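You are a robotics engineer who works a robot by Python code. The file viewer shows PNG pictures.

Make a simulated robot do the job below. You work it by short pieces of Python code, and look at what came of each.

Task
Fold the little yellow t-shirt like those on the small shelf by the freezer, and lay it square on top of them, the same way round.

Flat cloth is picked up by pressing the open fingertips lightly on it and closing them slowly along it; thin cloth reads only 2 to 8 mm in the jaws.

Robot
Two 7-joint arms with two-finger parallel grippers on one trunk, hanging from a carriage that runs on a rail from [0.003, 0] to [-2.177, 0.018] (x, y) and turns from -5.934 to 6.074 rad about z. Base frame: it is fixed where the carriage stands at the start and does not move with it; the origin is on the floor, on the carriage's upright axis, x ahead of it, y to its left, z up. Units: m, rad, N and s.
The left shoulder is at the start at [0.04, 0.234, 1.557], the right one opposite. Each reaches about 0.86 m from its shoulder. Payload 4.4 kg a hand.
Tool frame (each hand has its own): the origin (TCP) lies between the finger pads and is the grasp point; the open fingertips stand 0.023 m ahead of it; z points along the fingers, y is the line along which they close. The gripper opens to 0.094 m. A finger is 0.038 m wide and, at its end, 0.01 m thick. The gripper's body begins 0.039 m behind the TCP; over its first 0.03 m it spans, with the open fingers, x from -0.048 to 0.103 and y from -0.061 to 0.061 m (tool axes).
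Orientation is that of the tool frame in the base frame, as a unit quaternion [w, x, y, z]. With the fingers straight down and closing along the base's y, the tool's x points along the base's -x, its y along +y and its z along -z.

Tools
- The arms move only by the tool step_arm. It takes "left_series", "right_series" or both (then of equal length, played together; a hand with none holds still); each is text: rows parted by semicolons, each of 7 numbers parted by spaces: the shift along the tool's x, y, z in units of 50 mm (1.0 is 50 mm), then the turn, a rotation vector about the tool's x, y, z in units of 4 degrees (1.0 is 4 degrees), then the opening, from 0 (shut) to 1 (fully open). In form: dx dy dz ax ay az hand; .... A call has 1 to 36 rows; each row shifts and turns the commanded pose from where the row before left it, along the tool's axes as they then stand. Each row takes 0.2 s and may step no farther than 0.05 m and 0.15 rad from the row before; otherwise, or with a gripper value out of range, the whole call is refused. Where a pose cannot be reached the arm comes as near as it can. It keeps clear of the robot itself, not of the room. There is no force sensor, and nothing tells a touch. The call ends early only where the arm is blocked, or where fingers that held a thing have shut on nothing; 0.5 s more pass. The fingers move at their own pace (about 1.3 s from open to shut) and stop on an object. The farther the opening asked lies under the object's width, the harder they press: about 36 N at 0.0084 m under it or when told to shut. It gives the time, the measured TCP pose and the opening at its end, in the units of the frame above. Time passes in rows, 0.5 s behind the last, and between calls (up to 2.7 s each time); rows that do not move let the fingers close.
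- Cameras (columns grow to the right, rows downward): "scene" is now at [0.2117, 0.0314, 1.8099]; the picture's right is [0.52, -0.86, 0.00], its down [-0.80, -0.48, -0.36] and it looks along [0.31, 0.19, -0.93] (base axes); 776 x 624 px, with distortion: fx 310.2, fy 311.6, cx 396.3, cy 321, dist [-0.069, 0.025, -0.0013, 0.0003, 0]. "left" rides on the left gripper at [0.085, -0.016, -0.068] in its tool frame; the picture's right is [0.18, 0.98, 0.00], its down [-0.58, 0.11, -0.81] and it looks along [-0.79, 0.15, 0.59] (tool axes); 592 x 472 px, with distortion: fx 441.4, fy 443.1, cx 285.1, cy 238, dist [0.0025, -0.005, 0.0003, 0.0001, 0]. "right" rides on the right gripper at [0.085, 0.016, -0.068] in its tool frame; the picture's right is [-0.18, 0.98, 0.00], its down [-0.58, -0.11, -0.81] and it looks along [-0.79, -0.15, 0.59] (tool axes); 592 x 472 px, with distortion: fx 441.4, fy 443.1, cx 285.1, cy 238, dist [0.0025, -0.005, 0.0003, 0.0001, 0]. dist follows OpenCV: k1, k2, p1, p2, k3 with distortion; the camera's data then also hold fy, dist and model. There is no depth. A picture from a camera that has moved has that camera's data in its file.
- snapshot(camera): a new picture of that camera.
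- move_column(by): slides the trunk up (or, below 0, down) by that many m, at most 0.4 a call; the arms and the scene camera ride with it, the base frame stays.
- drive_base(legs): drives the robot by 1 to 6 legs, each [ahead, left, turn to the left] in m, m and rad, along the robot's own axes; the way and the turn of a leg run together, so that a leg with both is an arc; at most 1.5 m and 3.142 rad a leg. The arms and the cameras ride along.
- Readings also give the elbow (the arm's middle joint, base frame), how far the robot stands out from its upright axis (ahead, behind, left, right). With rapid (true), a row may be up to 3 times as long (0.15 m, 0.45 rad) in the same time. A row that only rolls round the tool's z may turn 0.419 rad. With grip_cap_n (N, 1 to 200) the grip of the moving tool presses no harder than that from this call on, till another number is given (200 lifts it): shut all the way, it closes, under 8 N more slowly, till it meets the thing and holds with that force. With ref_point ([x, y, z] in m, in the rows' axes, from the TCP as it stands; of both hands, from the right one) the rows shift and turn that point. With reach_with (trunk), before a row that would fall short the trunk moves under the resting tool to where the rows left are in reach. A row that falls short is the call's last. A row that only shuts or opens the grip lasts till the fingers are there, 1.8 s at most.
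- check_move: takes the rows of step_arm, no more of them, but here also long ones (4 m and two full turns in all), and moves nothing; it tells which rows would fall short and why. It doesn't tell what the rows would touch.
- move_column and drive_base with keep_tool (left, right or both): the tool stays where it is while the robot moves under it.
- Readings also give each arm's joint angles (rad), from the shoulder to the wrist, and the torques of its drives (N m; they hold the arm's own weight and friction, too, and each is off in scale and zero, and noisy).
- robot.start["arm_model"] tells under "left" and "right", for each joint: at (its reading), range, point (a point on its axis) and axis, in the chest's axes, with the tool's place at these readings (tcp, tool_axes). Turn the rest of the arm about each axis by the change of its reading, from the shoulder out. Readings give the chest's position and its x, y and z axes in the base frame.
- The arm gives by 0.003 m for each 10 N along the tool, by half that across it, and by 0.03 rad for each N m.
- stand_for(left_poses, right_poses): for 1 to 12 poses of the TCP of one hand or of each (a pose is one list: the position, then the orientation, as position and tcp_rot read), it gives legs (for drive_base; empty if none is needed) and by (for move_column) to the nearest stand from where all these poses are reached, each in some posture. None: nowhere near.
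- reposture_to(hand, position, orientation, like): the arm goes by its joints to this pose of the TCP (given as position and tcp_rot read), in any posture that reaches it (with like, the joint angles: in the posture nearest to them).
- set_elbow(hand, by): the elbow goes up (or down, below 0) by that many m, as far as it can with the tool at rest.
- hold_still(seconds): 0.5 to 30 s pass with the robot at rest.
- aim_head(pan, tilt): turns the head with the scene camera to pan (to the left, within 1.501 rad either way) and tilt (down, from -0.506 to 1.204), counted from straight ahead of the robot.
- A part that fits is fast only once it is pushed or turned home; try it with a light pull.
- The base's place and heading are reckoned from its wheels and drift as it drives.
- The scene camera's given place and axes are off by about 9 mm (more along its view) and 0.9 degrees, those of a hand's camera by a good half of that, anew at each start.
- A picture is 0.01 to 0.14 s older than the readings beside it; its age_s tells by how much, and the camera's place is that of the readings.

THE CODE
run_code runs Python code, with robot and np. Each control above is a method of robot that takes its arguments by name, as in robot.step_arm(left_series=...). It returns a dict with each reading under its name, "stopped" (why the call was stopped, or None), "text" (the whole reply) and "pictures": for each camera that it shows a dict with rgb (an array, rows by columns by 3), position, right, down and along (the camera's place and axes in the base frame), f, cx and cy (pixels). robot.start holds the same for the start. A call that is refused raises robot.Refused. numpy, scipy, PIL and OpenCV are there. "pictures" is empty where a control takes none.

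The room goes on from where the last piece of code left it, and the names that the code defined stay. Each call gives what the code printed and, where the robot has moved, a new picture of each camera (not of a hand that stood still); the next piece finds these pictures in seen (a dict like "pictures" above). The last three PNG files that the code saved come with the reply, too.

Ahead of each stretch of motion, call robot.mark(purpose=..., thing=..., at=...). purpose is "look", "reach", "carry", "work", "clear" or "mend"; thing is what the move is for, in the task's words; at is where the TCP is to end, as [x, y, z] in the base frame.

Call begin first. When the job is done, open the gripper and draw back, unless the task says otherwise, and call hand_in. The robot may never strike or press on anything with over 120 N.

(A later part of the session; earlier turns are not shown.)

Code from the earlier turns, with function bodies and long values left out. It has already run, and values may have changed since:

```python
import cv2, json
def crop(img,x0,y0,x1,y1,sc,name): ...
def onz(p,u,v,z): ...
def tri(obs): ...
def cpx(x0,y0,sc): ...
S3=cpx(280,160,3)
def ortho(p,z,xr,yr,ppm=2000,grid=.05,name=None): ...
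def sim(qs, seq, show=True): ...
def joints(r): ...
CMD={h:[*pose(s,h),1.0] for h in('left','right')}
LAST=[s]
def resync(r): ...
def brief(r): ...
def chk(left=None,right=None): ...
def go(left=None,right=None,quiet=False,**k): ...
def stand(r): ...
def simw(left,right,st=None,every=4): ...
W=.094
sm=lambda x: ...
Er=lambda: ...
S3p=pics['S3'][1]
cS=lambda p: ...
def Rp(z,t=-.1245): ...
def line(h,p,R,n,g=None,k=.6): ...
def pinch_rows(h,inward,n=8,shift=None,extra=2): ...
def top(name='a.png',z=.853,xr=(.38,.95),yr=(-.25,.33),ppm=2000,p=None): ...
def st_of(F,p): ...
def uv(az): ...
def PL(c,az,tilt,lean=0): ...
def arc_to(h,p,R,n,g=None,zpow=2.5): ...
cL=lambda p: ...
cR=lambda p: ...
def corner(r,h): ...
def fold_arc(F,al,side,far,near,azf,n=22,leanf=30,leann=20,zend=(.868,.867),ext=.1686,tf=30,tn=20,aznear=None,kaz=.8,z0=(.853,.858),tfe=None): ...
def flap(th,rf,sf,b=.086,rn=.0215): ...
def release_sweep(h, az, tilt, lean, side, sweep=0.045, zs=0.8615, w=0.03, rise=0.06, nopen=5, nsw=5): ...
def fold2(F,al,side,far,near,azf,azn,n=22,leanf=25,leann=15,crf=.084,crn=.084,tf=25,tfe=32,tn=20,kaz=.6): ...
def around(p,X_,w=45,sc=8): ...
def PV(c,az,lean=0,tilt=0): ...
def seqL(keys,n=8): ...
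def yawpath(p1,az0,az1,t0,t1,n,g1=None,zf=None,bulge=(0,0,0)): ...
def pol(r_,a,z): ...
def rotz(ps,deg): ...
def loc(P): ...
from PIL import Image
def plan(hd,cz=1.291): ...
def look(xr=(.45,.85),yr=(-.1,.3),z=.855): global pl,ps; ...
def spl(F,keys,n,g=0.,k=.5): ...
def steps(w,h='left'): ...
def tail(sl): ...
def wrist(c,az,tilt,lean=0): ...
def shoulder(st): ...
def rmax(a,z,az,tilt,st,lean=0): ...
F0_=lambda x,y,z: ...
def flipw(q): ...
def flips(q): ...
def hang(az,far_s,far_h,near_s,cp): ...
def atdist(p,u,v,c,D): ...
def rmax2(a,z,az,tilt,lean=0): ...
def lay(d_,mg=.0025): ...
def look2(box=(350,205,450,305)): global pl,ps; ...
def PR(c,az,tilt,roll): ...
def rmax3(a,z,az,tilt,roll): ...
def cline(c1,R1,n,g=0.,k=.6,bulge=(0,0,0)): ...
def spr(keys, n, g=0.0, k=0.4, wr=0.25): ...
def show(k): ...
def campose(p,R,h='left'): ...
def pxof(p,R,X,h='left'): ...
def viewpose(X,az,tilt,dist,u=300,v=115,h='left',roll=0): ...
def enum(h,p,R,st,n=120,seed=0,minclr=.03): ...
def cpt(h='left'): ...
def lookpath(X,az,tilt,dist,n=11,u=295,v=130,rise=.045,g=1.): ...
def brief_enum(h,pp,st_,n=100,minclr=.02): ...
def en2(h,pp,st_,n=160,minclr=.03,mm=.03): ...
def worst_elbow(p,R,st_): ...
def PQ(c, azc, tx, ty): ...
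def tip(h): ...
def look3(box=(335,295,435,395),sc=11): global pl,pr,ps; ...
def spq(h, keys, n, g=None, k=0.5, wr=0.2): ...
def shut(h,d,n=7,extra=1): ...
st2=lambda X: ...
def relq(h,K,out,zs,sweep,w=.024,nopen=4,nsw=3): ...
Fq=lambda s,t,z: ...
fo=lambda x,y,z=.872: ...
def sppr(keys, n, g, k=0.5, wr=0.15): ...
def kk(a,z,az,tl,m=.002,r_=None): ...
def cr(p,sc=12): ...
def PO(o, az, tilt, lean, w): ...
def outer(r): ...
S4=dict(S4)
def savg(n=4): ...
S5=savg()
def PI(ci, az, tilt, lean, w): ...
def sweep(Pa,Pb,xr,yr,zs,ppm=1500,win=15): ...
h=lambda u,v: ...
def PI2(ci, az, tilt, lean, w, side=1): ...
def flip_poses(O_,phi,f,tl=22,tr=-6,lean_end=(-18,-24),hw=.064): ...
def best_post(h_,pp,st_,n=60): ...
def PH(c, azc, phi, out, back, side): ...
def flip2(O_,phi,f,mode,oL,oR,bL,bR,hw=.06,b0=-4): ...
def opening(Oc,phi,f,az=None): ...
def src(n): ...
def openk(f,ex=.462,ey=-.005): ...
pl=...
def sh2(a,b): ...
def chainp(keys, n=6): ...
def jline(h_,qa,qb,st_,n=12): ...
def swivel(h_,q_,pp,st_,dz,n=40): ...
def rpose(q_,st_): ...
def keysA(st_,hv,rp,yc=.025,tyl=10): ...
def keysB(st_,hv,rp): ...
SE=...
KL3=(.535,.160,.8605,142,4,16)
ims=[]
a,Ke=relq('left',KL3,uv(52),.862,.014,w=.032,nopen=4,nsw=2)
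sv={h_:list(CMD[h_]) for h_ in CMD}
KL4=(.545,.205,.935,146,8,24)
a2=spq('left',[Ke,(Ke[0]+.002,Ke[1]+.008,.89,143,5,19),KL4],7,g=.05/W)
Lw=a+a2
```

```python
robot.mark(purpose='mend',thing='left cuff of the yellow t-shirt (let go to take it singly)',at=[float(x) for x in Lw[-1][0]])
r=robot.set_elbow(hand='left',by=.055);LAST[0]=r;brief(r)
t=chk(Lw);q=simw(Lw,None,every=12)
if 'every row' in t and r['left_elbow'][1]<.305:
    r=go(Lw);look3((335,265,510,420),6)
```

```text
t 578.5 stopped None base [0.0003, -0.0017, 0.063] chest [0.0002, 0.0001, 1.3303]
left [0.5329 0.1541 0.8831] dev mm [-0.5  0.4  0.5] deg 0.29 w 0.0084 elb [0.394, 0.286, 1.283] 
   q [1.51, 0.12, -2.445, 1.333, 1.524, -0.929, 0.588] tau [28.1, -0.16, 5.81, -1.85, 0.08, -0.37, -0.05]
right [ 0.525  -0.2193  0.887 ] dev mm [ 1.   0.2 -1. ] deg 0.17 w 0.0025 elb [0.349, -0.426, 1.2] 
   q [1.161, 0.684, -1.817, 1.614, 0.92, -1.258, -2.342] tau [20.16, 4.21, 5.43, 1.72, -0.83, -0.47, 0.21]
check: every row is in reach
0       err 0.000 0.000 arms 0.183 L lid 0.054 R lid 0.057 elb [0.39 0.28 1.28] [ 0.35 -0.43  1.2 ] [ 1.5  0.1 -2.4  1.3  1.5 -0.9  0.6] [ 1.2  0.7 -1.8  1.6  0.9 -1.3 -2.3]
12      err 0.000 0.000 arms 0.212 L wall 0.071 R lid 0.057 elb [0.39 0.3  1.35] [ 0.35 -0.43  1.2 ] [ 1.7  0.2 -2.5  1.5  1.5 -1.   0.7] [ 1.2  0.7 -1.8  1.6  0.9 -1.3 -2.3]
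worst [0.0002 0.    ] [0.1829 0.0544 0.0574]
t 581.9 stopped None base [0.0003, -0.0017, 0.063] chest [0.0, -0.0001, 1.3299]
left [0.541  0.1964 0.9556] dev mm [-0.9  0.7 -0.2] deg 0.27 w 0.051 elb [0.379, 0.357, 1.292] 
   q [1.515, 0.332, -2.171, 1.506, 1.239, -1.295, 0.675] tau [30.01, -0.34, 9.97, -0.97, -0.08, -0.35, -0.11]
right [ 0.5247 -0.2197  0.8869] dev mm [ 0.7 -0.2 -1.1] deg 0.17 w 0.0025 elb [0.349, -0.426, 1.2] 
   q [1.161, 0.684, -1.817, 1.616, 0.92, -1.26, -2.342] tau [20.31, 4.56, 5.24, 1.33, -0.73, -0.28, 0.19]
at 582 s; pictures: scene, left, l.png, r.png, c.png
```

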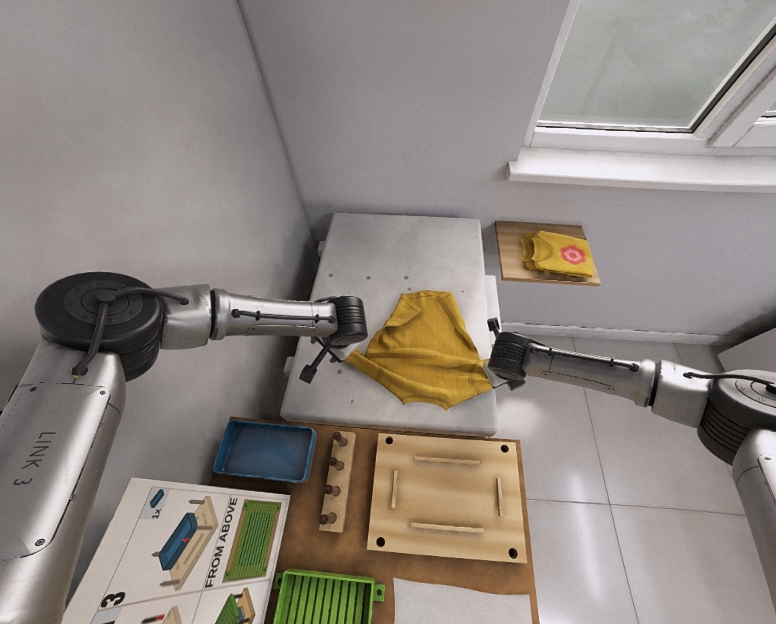

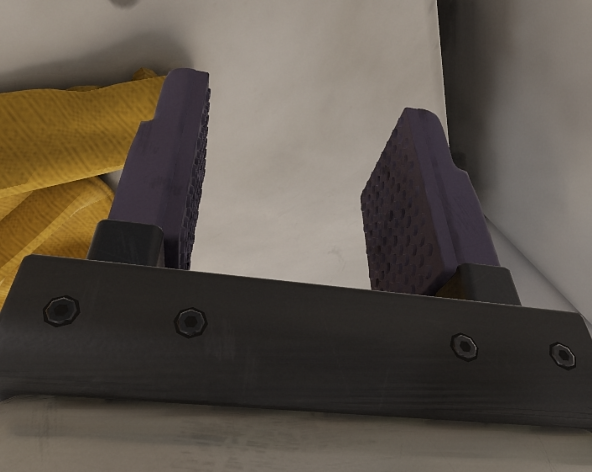

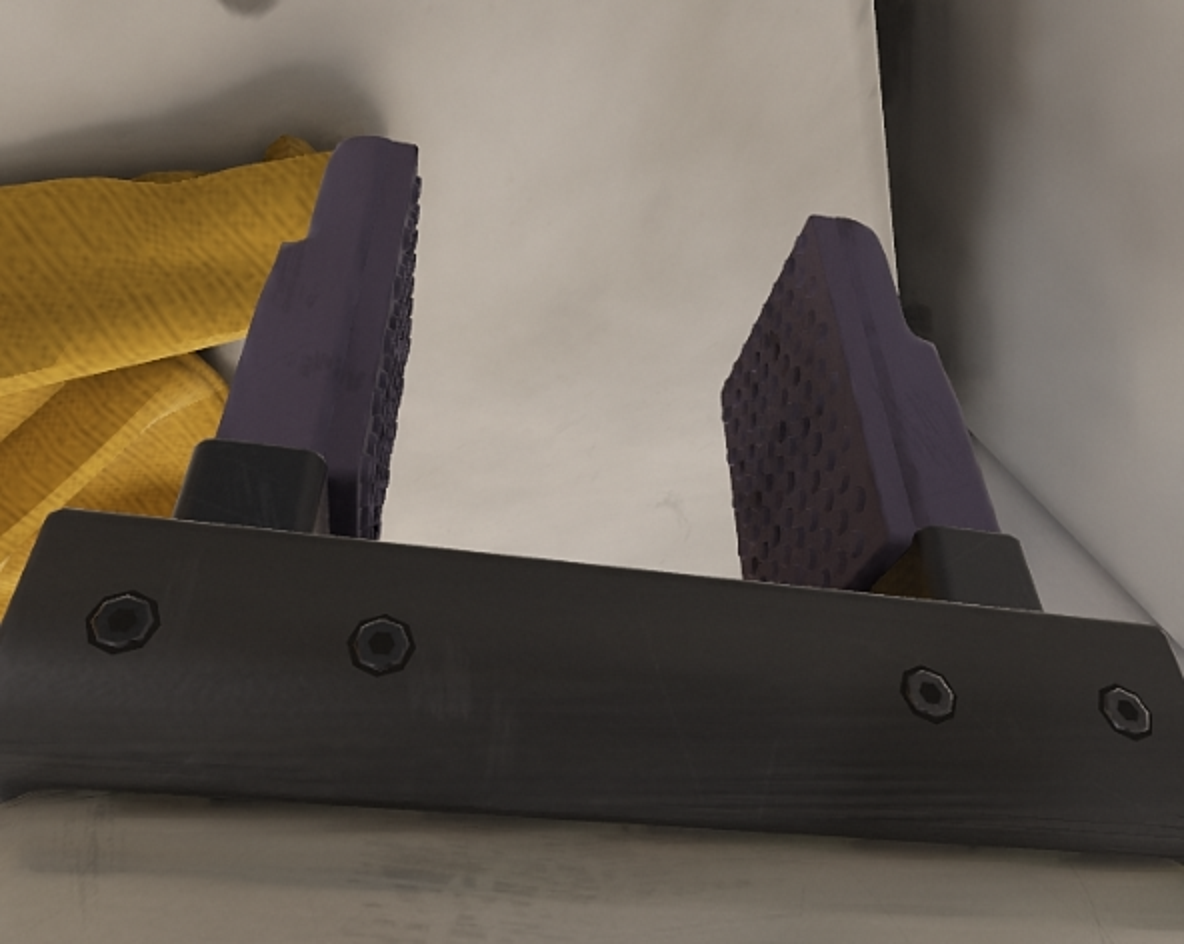

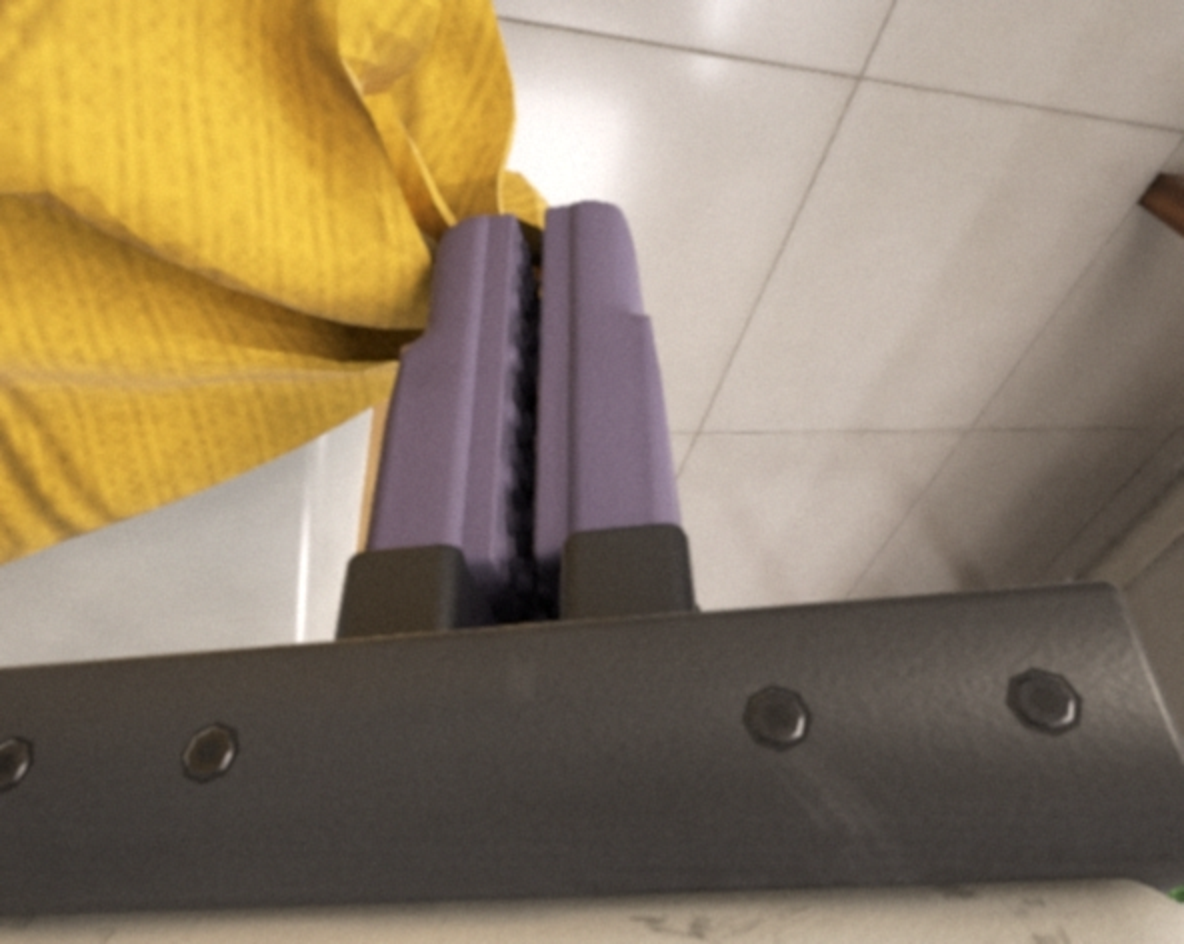

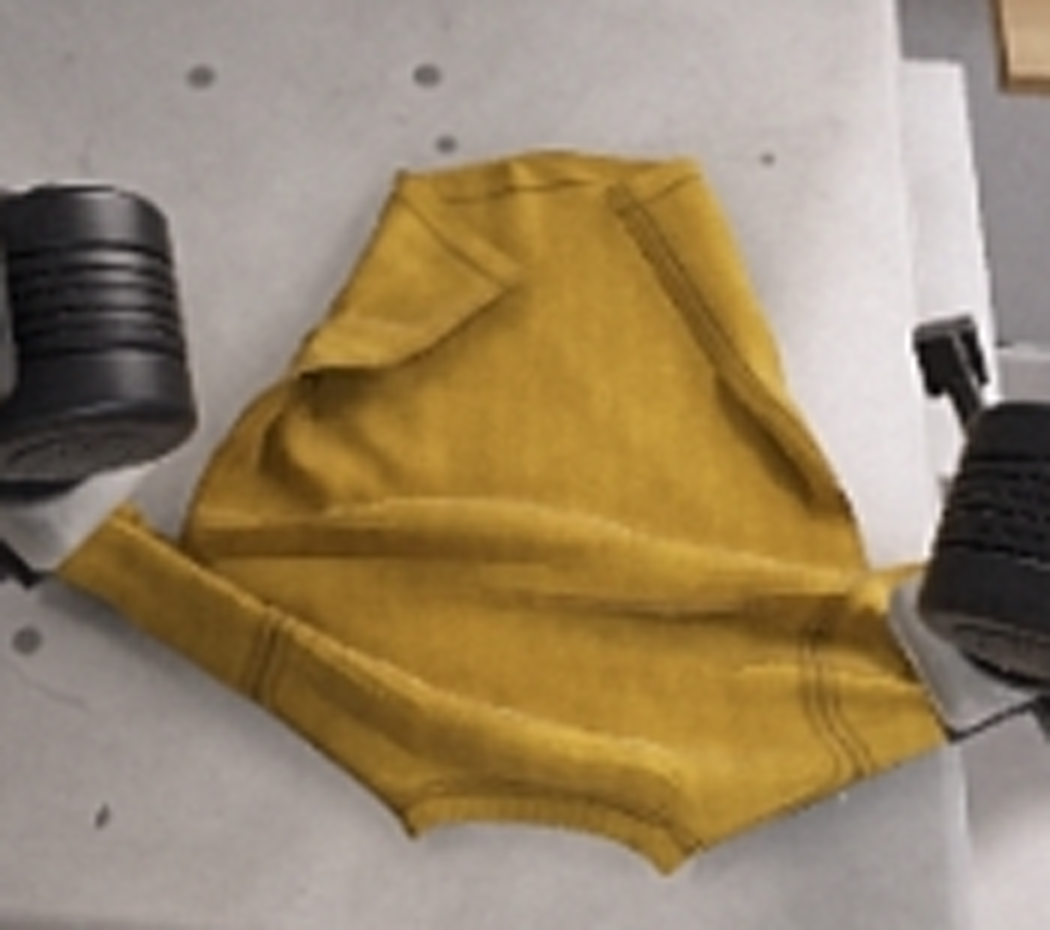

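```python
S=savg(6);crop(S['rgb'],335,320,410,400,13,'c.png')
L_=cL(pl);fS=cpx(335,265,6)
for z in(.855,.865,.875,.885):
    print(z,[onz(L_,*h(*u),z).round(3).tolist() for u in((285,138),(330,152),(245,338),(0,185))],[onz(S,*fS(*u),z).round(3).tolist() for u in((132,508),(60,572))])
ims=[ortho(L_,.862,(.46,.64),(.05,.23),3200,grid=.02),ortho(S,.862,(.46,.64),(.05,.23),3200,grid=.02)]
Image.fromarray(np.hstack([i_[:575,:575] for i_ in ims])).save('o.png')
```

```text
0.855 [[0.544, 0.174, 0.855], [0.552, 0.179, 0.855], [0.577, 0.136, 0.855], [0.52, 0.129, 0.855]] [[0.581, 0.148, 0.855], [0.549, 0.175, 0.855]]
0.865 [[0.538, 0.175, 0.865], [0.546, 0.18, 0.865], [0.569, 0.14, 0.865], [0.516, 0.133, 0.865]] [[0.576, 0.146, 0.865], [0.545, 0.173, 0.865]]
0.875 [[0.533, 0.177, 0.875], [0.54, 0.181, 0.875], [0.562, 0.144, 0.875], [0.512, 0.137, 0.875]] [[0.572, 0.144, 0.875], [0.541, 0.17, 0.875]]
0.885 [[0.527, 0.178, 0.885], [0.534, 0.182, 0.885], [0.554, 0.147, 0.885], [0.508, 0.141, 0.885]] [[0.567, 0.142, 0.885], [0.536, 0.168, 0.885]]
at 582 s; pictures: c.png, o.png
```

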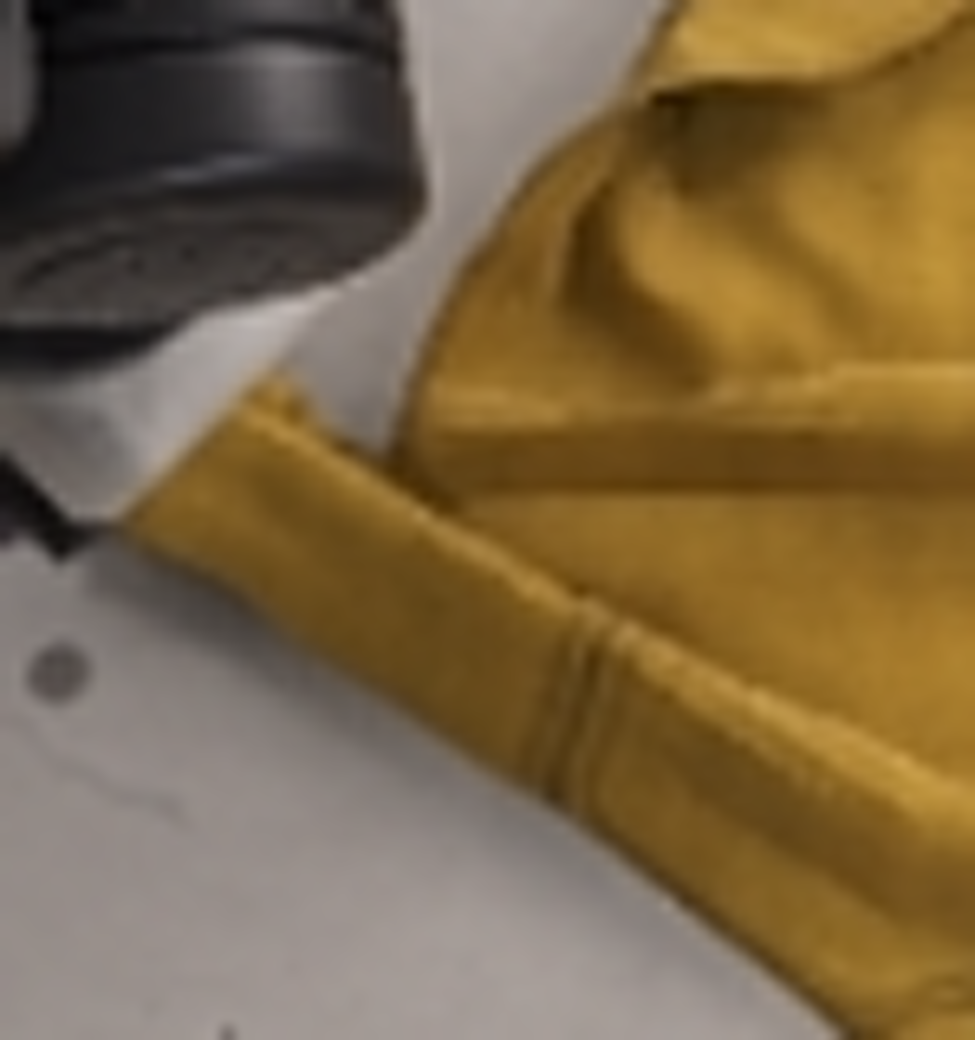

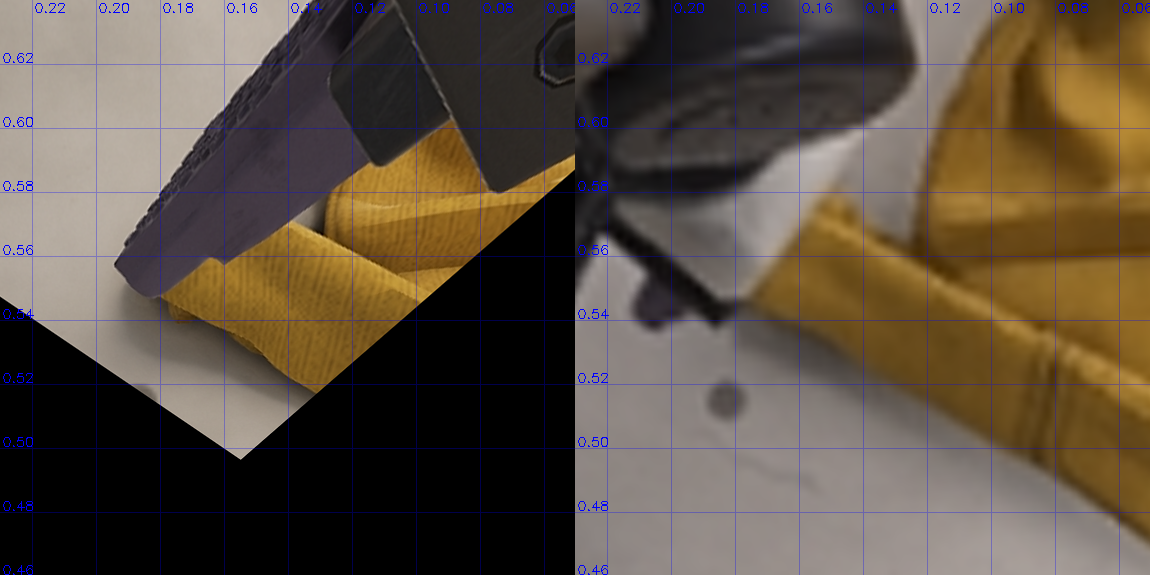

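```python
KL5=(.700,-.005,.925,-35,27,-18)
Lw=spq('left',[KL4,(.575,.13,.945,110,12,10),(.63,.06,.95,40,20,-6),KL5],27,g=.04/W,k=.25)
print(steps(Lw),[worst_elbow(*w_[:2],stand(LAST[0])) for w_ in Lw[::3]]);t=chk(Lw);q=simw(Lw,None,every=5)
```

```text
(np.float64(0.0129), 0.135) [np.float64(0.4), np.float64(0.386), np.float64(0.374), np.float64(0.364), np.float64(0.354), np.float64(0.341), np.float64(0.323), np.float64(0.301), np.float64(0.276)]
check: every row is in reach
0       err 0.000 0.000 arms 0.206 L wall 0.022 R lid 0.057 elb [0.38 0.35 1.29] [ 0.35 -0.43  1.2 ] [ 1.5  0.3 -2.2  1.5  1.3 -1.3  0.6] [ 1.2  0.7 -1.8  1.6  0.9 -1.3 -2.3]
5       err 0.000 0.000 arms 0.186 L wall 0.042 R lid 0.057 elb [0.39 0.33 1.3 ] [ 0.35 -0.43  1.2 ] [ 1.5  0.3 -2.1  1.4  1.3 -1.1  0.1] [ 1.2  0.7 -1.8  1.6  0.9 -1.3 -2.3]
10      err 0.000 0.000 arms 0.178 L wall 0.057 R lid 0.057 elb [0.39 0.32 1.29] [ 0.35 -0.43  1.2 ] [ 1.5  0.2 -2.1  1.4  1.3 -0.9 -0.6] [ 1.2  0.7 -1.8  1.6  0.9 -1.3 -2.3]
15      err 0.000 0.000 arms 0.171 L wall 0.077 R lid 0.057 elb [0.39 0.3  1.29] [ 0.35 -0.43  1.2 ] [ 1.5  0.2 -2.1  1.3  1.3 -0.8 -1.3] [ 1.2  0.7 -1.8  1.6  0.9 -1.3 -2.3]
20      err 0.000 0.000 arms 0.144 L wall 0.107 R lid 0.057 elb [0.39 0.27 1.27] [ 0.35 -0.43  1.2 ] [ 1.5  0.1 -2.1  1.1  1.4 -0.6 -2. ] [ 1.2  0.7 -1.8  1.6  0.9 -1.3 -2.3]
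25      err 0.000 0.000 arms 0.124 L lid 0.120 R lid 0.057 elb [0.39 0.23 1.24] [ 0.35 -0.43  1.2 ] [ 1.4  0.  -2.1  0.9  1.5 -0.5 -2.7] [ 1.2  0.7 -1.8  1.6  0.9 -1.3 -2.3]
26      err 0.000 0.000 arms 0.122 L lid 0.118 R lid 0.057 elb [0.39 0.23 1.23] [ 0.35 -0.43  1.2 ] [ 1.3 -0.  -2.1  0.8  1.6 -0.5 -2.8] [ 1.2  0.7 -1.8  1.6  0.9 -1.3 -2.3]
worst [0.0001 0.    ] [0.1224 0.0223 0.0572]
at 582 s; pictures: scene
```

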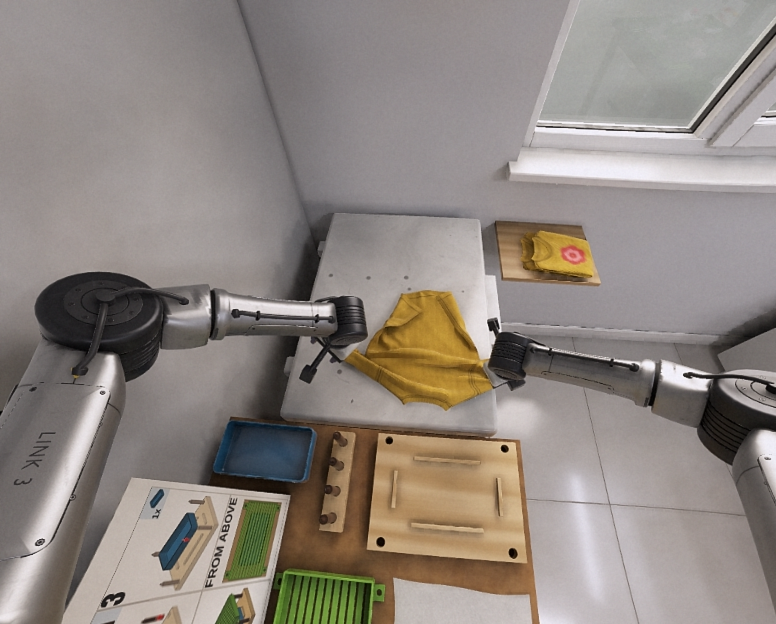

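```python
KL5=(.700,.0,.925,-28,27,-16)
Lw=spq('left',[KL4,(.575,.12,.945,112,12,12),(.63,.06,.95,44,20,-4),KL5],26,g=.04/W,k=.25)
print(steps(Lw));t=chk(Lw)
if 'every row' in t:
    robot.mark(purpose='mend',thing='left hem corner of the yellow t-shirt',at=[.70,0.,.885])
    r=go(Lw)
    if not r['stopped']:
        r=robot.drive_base(legs=[[0,0,float(np.radians(-18))]],keep_tool='both');LAST[0]=r;brief(r);resync(r)
        look3((300,265,475,420),6)
```

```text
(np.float64(0.016), 0.134)
check: every row is in reach
t 587.5 stopped None base [0.0003, -0.0017, 0.063] chest [0.0, 0.0, 1.3299]
left [0.6885 0.0063 0.943 ] dev mm [-1.2  0.2 -1.6] deg 0.14 w 0.0389 elb [0.388, 0.227, 1.235] 
   q [1.354, -0.016, -2.072, 0.812, 1.524, -0.541, -2.691] tau [34.49, -0.66, 7.19, -2.04, -0.11, 0.72, -0.03]
right [ 0.5247 -0.2196  0.887 ] dev mm [ 0.7 -0.1 -1. ] deg 0.17 w 0.0025 elb [0.349, -0.426, 1.2] 
   q [1.161, 0.684, -1.817, 1.616, 0.92, -1.26, -2.342] tau [20.12, 4.77, 5.62, 1.59, -0.69, -0.28, 0.16]
t 591.0 stopped None base [-0.0036, -0.0023, -0.25] chest [-0.0001, -0.0002, 1.3293]
left [0.6884 0.0055 0.9432] dev mm [-1.3 -0.6 -1.4] deg 0.14 w 0.0389 elb [0.467, 0.261, 1.281] 
   q [1.487, 0.431, -2.217, 1.281, 1.105, -0.492, -2.077] tau [33.05, 0.49, 9.66, -1.72, -0.1, 0.38, -0.06]
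right [ 0.5235 -0.2207  0.8869] dev mm [-0.5 -1.2 -1.1] deg 0.36 w 0.0025 elb [0.288, -0.394, 1.181] 
   q [1.175, 0.284, -1.805, 1.321, 0.956, -1.253, -2.569] tau [23.39, 0.72, 5.85, 1.1, -0.68, -0.26, 0.16]
at 591 s; pictures: scene, left, l.png, r.png, c.png
```

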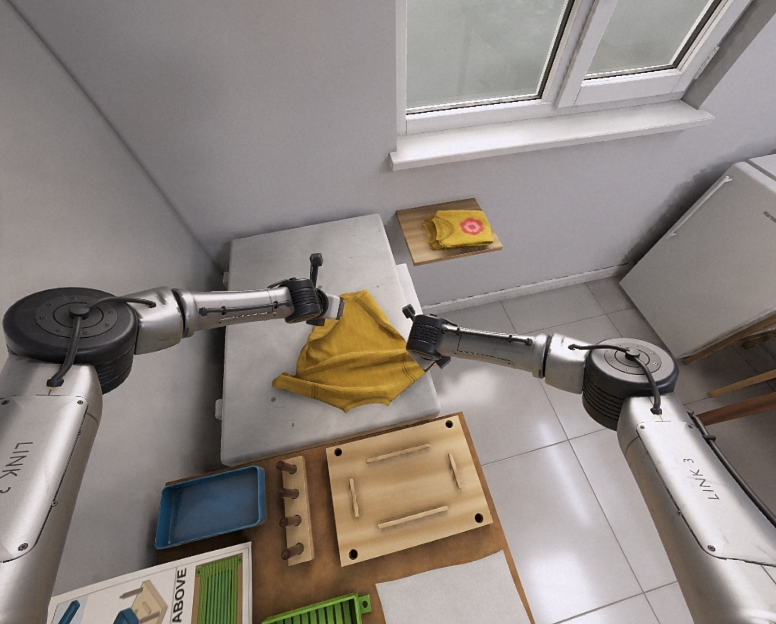

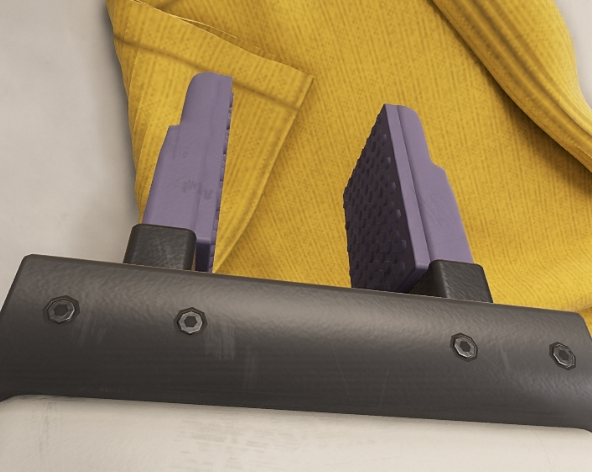

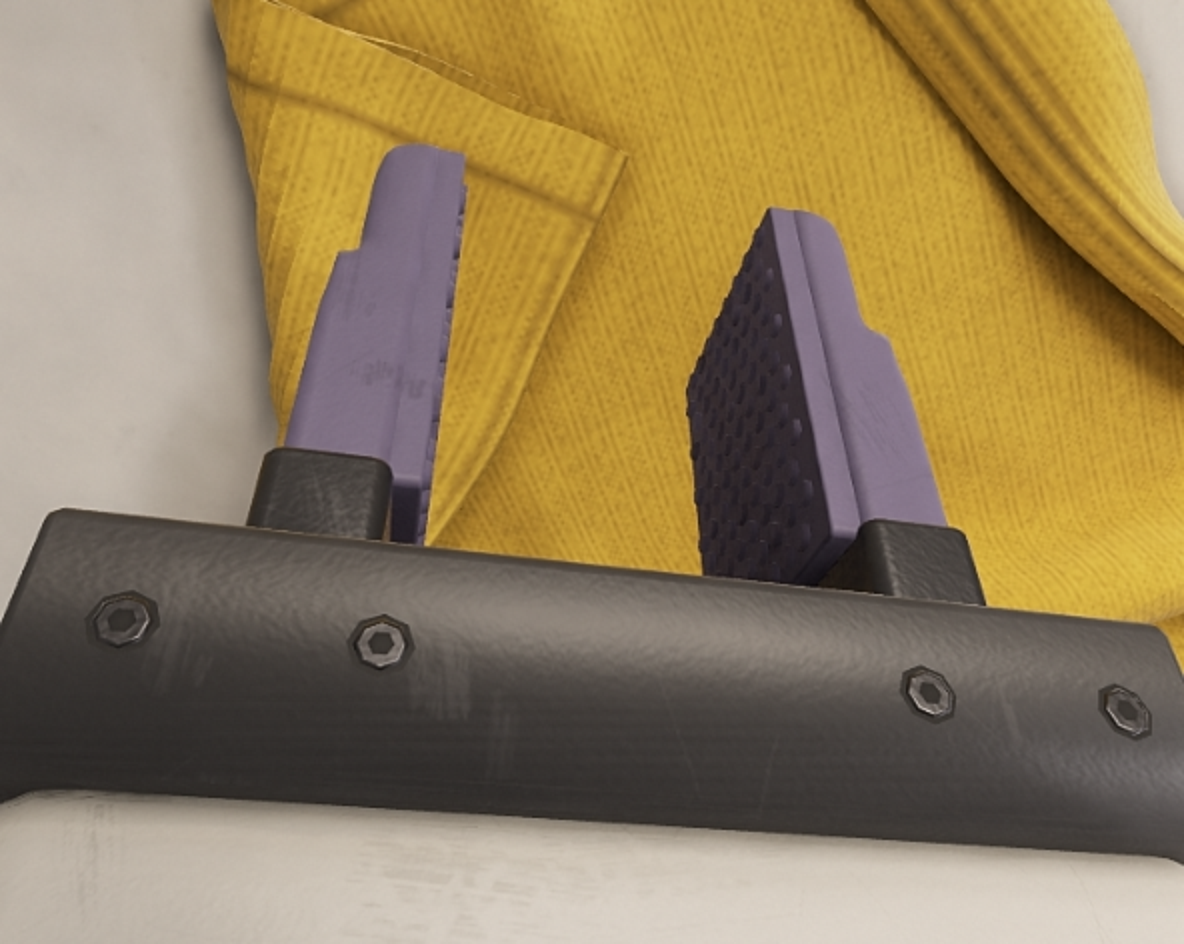

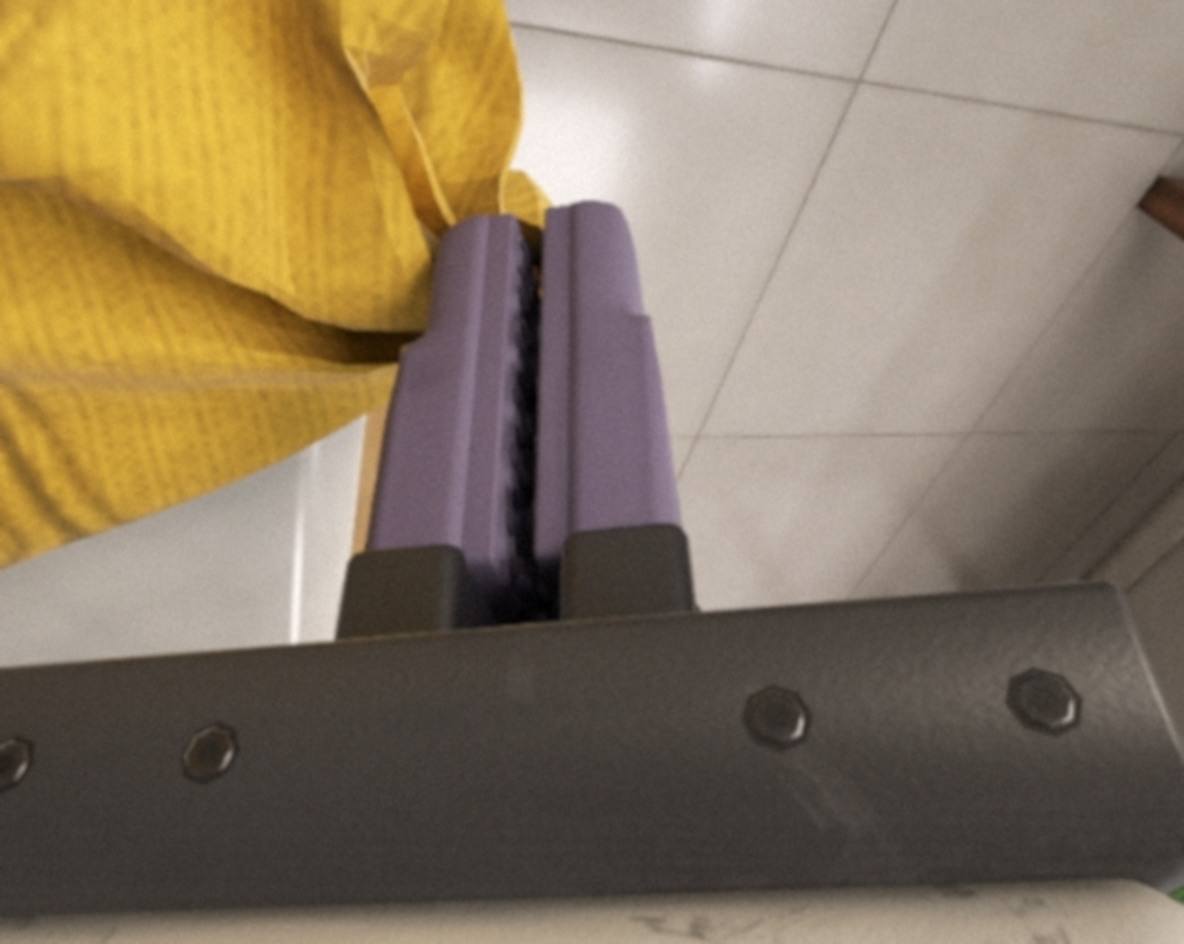

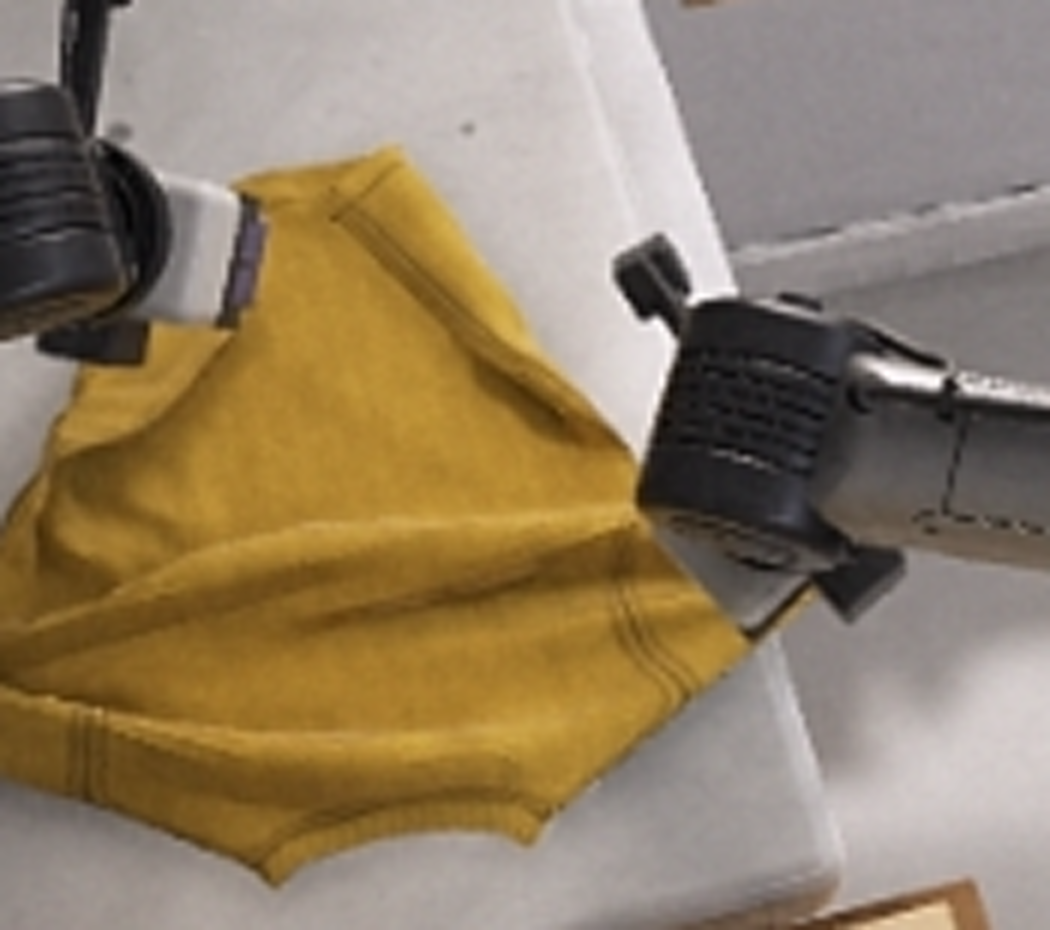

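```python
L_=cL(pl);S=savg(4)
for u in((627,155),(598,220),(520,410),(435,530)): print(u,[onz(L_,*h(*u),z).round(4).tolist() for z in(.855,.86,.865)])
print(tri([(L_,*h(627,155)),(cS(SE),0,0)])[0] if False else '')
seam=onz(L_,*h(585,250),.858);d_=onz(L_,*h(627,155),.858)-onz(L_,*h(520,410),.858);print(seam,np.degrees(np.arctan2(d_[1],d_[0])))
azc=-38;nin=uv(azc+90);cS0=np.array([*seam[:2],0])+nin*.002
P_=PL(cS0+[0,0,.8553],azc,20,-1.5)
w=line('left',*PL(cS0+[0,0,.875],azc,20,-1.5),5,g=.038/W)+[(*PL(cS0+[0,0,z],azc,20,-1.5),.038/W) for z in(.865,.858,.8553)]
print(steps(w));t=chk(w)
if 'every row' in t:
    r=go(w)
    s=robot.snapshot(camera='left'); Image.fromarray(s['pictures']['left']['rgb']).resize((1184,944)).save('l0.png')
```

```text
(627, 155) [[0.7079, -0.0221, 0.855], [0.7084, -0.0214, 0.86], [0.709, -0.0206, 0.865]]
(598, 220) [[0.6973, -0.0121, 0.855], [0.6982, -0.0116, 0.86], [0.699, -0.0112, 0.865]]
(520, 410) [[0.6628, 0.0187, 0.855], [0.6645, 0.0183, 0.86], [0.6662, 0.018, 0.865]]
(435, 530) [[0.6414, 0.0487, 0.855], [0.6436, 0.0477, 0.86], [0.6459, 0.0466, 0.865]]

[ 0.6929 -0.0072  0.858 ] -42.135047730453536
(np.float64(0.0121), 0.069)
check: every row is in reach
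t 592.9 stopped None base [-0.0036, -0.0023, -0.252] chest [-0.0, -0.0001, 1.3283]
left [ 0.7028 -0.0109  0.8837] dev mm [0.4 0.3 0.3] deg 0.28 w 0.0389 elb [0.454, 0.208, 1.213] 
   q [1.288, 0.288, -2.04, 0.852, 1.676, -0.628, -2.932] tau [33.03, -0.06, 7.77, -1.8, 0.04, 0.38, -0.01]
right [ 0.5236 -0.2205  0.887 ] dev mm [0.1 0.2 0.1] deg 0.00 w 0.0025 elb [0.288, -0.394, 1.18] 
   q [1.176, 0.284, -1.803, 1.323, 0.956, -1.255, -2.569] tau [23.3, 1.56, 5.44, 1.01, -0.74, -0.24, 0.22]
at 593 s; pictures: scene, left, l0.png
```

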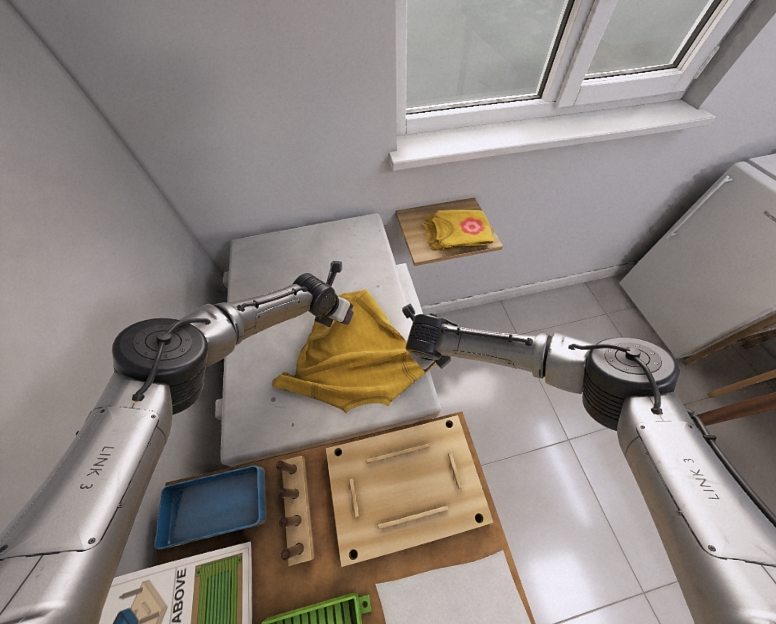

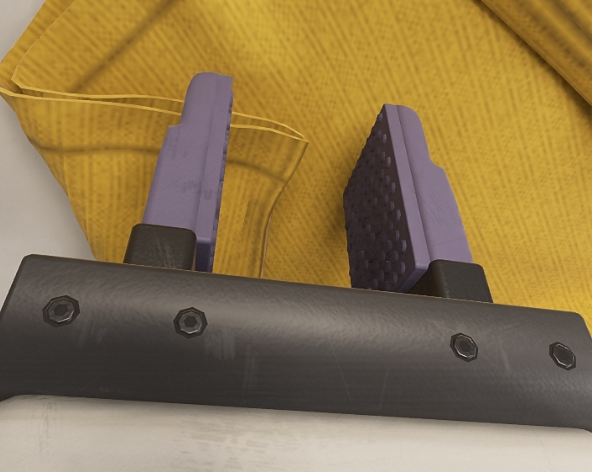

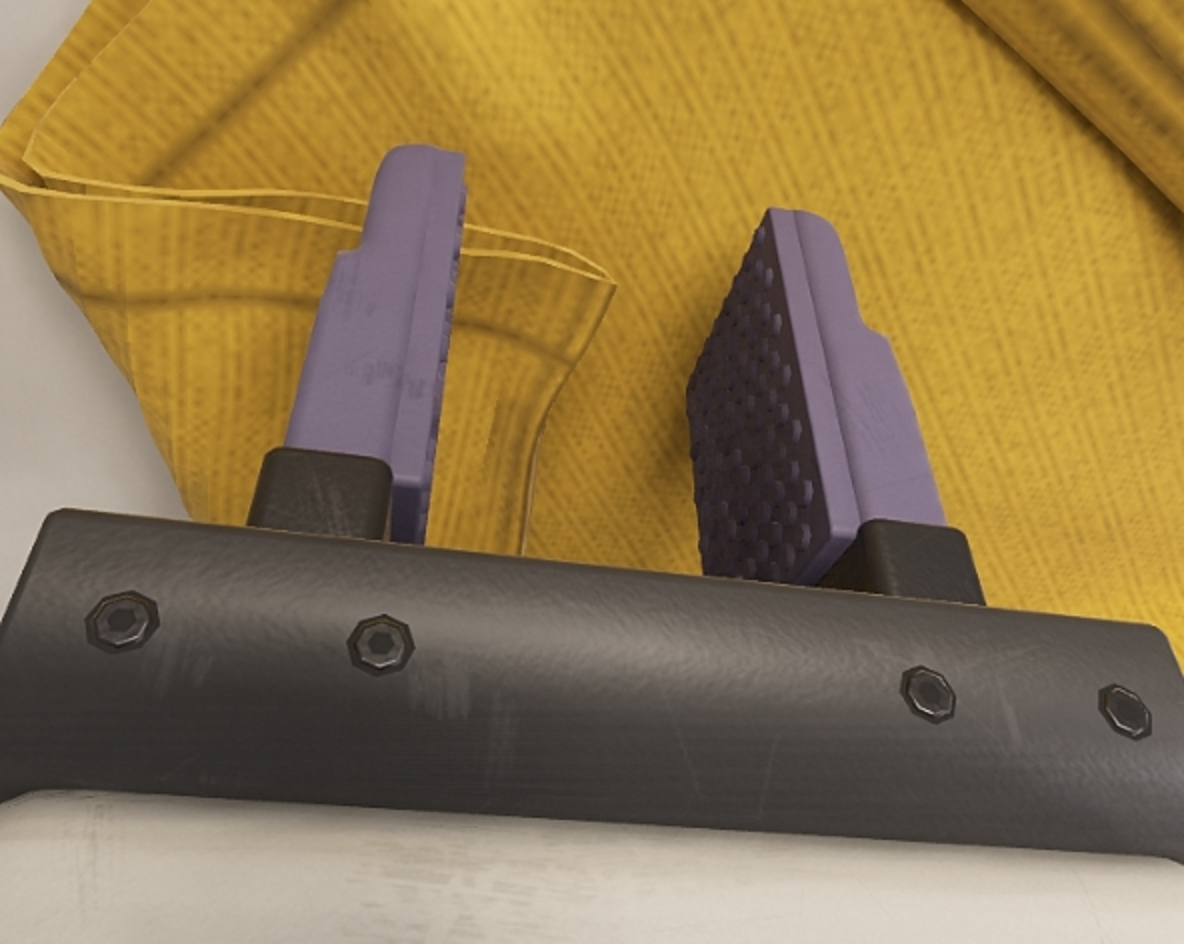

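```python
r=go(pinch_rows('left',nin,n=7))
c0=cpt();print(c0)
keys=[(*c0,azc,20,-1.5),(.712,.025,.895,-28,24,-2),(.745,.07,.915,-14,30,-2),(.79,.102,.895,-4,38,0),(.815,.113,.866,0,42,0)]
w=sppr(keys,16,0.,k=.4);print(steps(w),max(worst_elbow(*w_[:2],stand(r)) for w_ in w));t=chk(w);q=simw(w,None,every=5)
if 'every row' in t and r['left_gripper_width']>.002:
    robot.mark(purpose='mend',thing='left hem corner of the yellow t-shirt (pull the shirt flat)',at=[float(x) for x in w[-1][0]])
    r=go(w);S=savg(4);ortho(S,.854,(.39,.87),(-.27,.25),2200,grid=.02,name='o.png')
```

```text
t 595.7 stopped None base [-0.0036, -0.0023, -0.252] chest [-0.0, -0.0001, 1.3302]
left [0.7128 0.0027 0.8839] dev mm [0.2 0.9 0.5] deg 0.34 w 0.0022 elb [0.453, 0.209, 1.211] 
   q [1.279, 0.291, -2.037, 0.801, 1.737, -0.632, -3.018] tau [33.42, 0.83, 7.44, -2.19, 0.0, 0.43, -0.06]
right [ 0.5237 -0.2206  0.887 ] dev mm [0.2 0.1 0.1] deg 0.00 w 0.0025 elb [0.288, -0.393, 1.181] 
   q [1.173, 0.283, -1.805, 1.318, 0.955, -1.251, -2.571] tau [23.08, 1.43, 5.6, 1.5, -0.78, -0.25, 0.18]
[0.7042 0.0074 0.8553]
(np.float64(0.017), 0.07) 0.311
check: every row is in reach
0       err 0.000 0.000 arms 0.132 L lid 0.071 R lid 0.057 elb [0.46 0.22 1.22] [ 0.29 -0.39  1.18] [ 1.3  0.3 -2.1  0.9  1.7 -0.6 -2.9] [ 1.2  0.3 -1.8  1.3  1.  -1.3 -2.6]
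5       err 0.000 0.000 arms 0.169 L lid 0.112 R lid 0.057 elb [0.47 0.25 1.27] [ 0.29 -0.39  1.18] [ 1.5  0.4 -2.2  1.1  1.5 -0.5 -2.4] [ 1.2  0.3 -1.8  1.3  1.  -1.3 -2.6]
10      err 0.000 0.000 arms 0.228 L lid 0.104 R lid 0.057 elb [0.46 0.25 1.26] [ 0.29 -0.39  1.18] [ 1.4  0.4 -2.3  0.9  1.2 -0.5 -1.9] [ 1.2  0.3 -1.8  1.3  1.  -1.3 -2.6]
15      err 0.000 0.000 arms 0.230 L lid 0.063 R lid 0.057 elb [0.45 0.2  1.2 ] [ 0.29 -0.39  1.18] [ 1.2  0.3 -2.2  0.5  1.2 -0.4 -2. ] [ 1.2  0.3 -1.8  1.3  1.  -1.3 -2.6]
worst [0.0001 0.    ] [0.1324 0.0634 0.0567]
t 599.3 stopped None base [-0.0036, -0.0023, -0.252] chest [-0.0002, -0.0002, 1.3285]
left [0.8132 0.113  0.8956] dev mm [-0.5  0.  -0.2] deg 0.32 w 0.0022 elb [0.446, 0.213, 1.189] 
   q [1.222, 0.295, -2.079, 0.541, 1.108, -0.424, -1.993] tau [34.89, 1.09, 4.53, -3.99, -0.25, 0.31, -0.04]
right [ 0.5234 -0.2207  0.887 ] dev mm [-0.1  0.   0.1] deg 0.00 w 0.0025 elb [0.288, -0.394, 1.18] 
   q [1.176, 0.284, -1.803, 1.323, 0.956, -1.255, -2.569] tau [22.93, 1.88, 5.59, 1.13, -0.77, -0.17, 0.19]
at 599 s; pictures: scene, left, o.png
```

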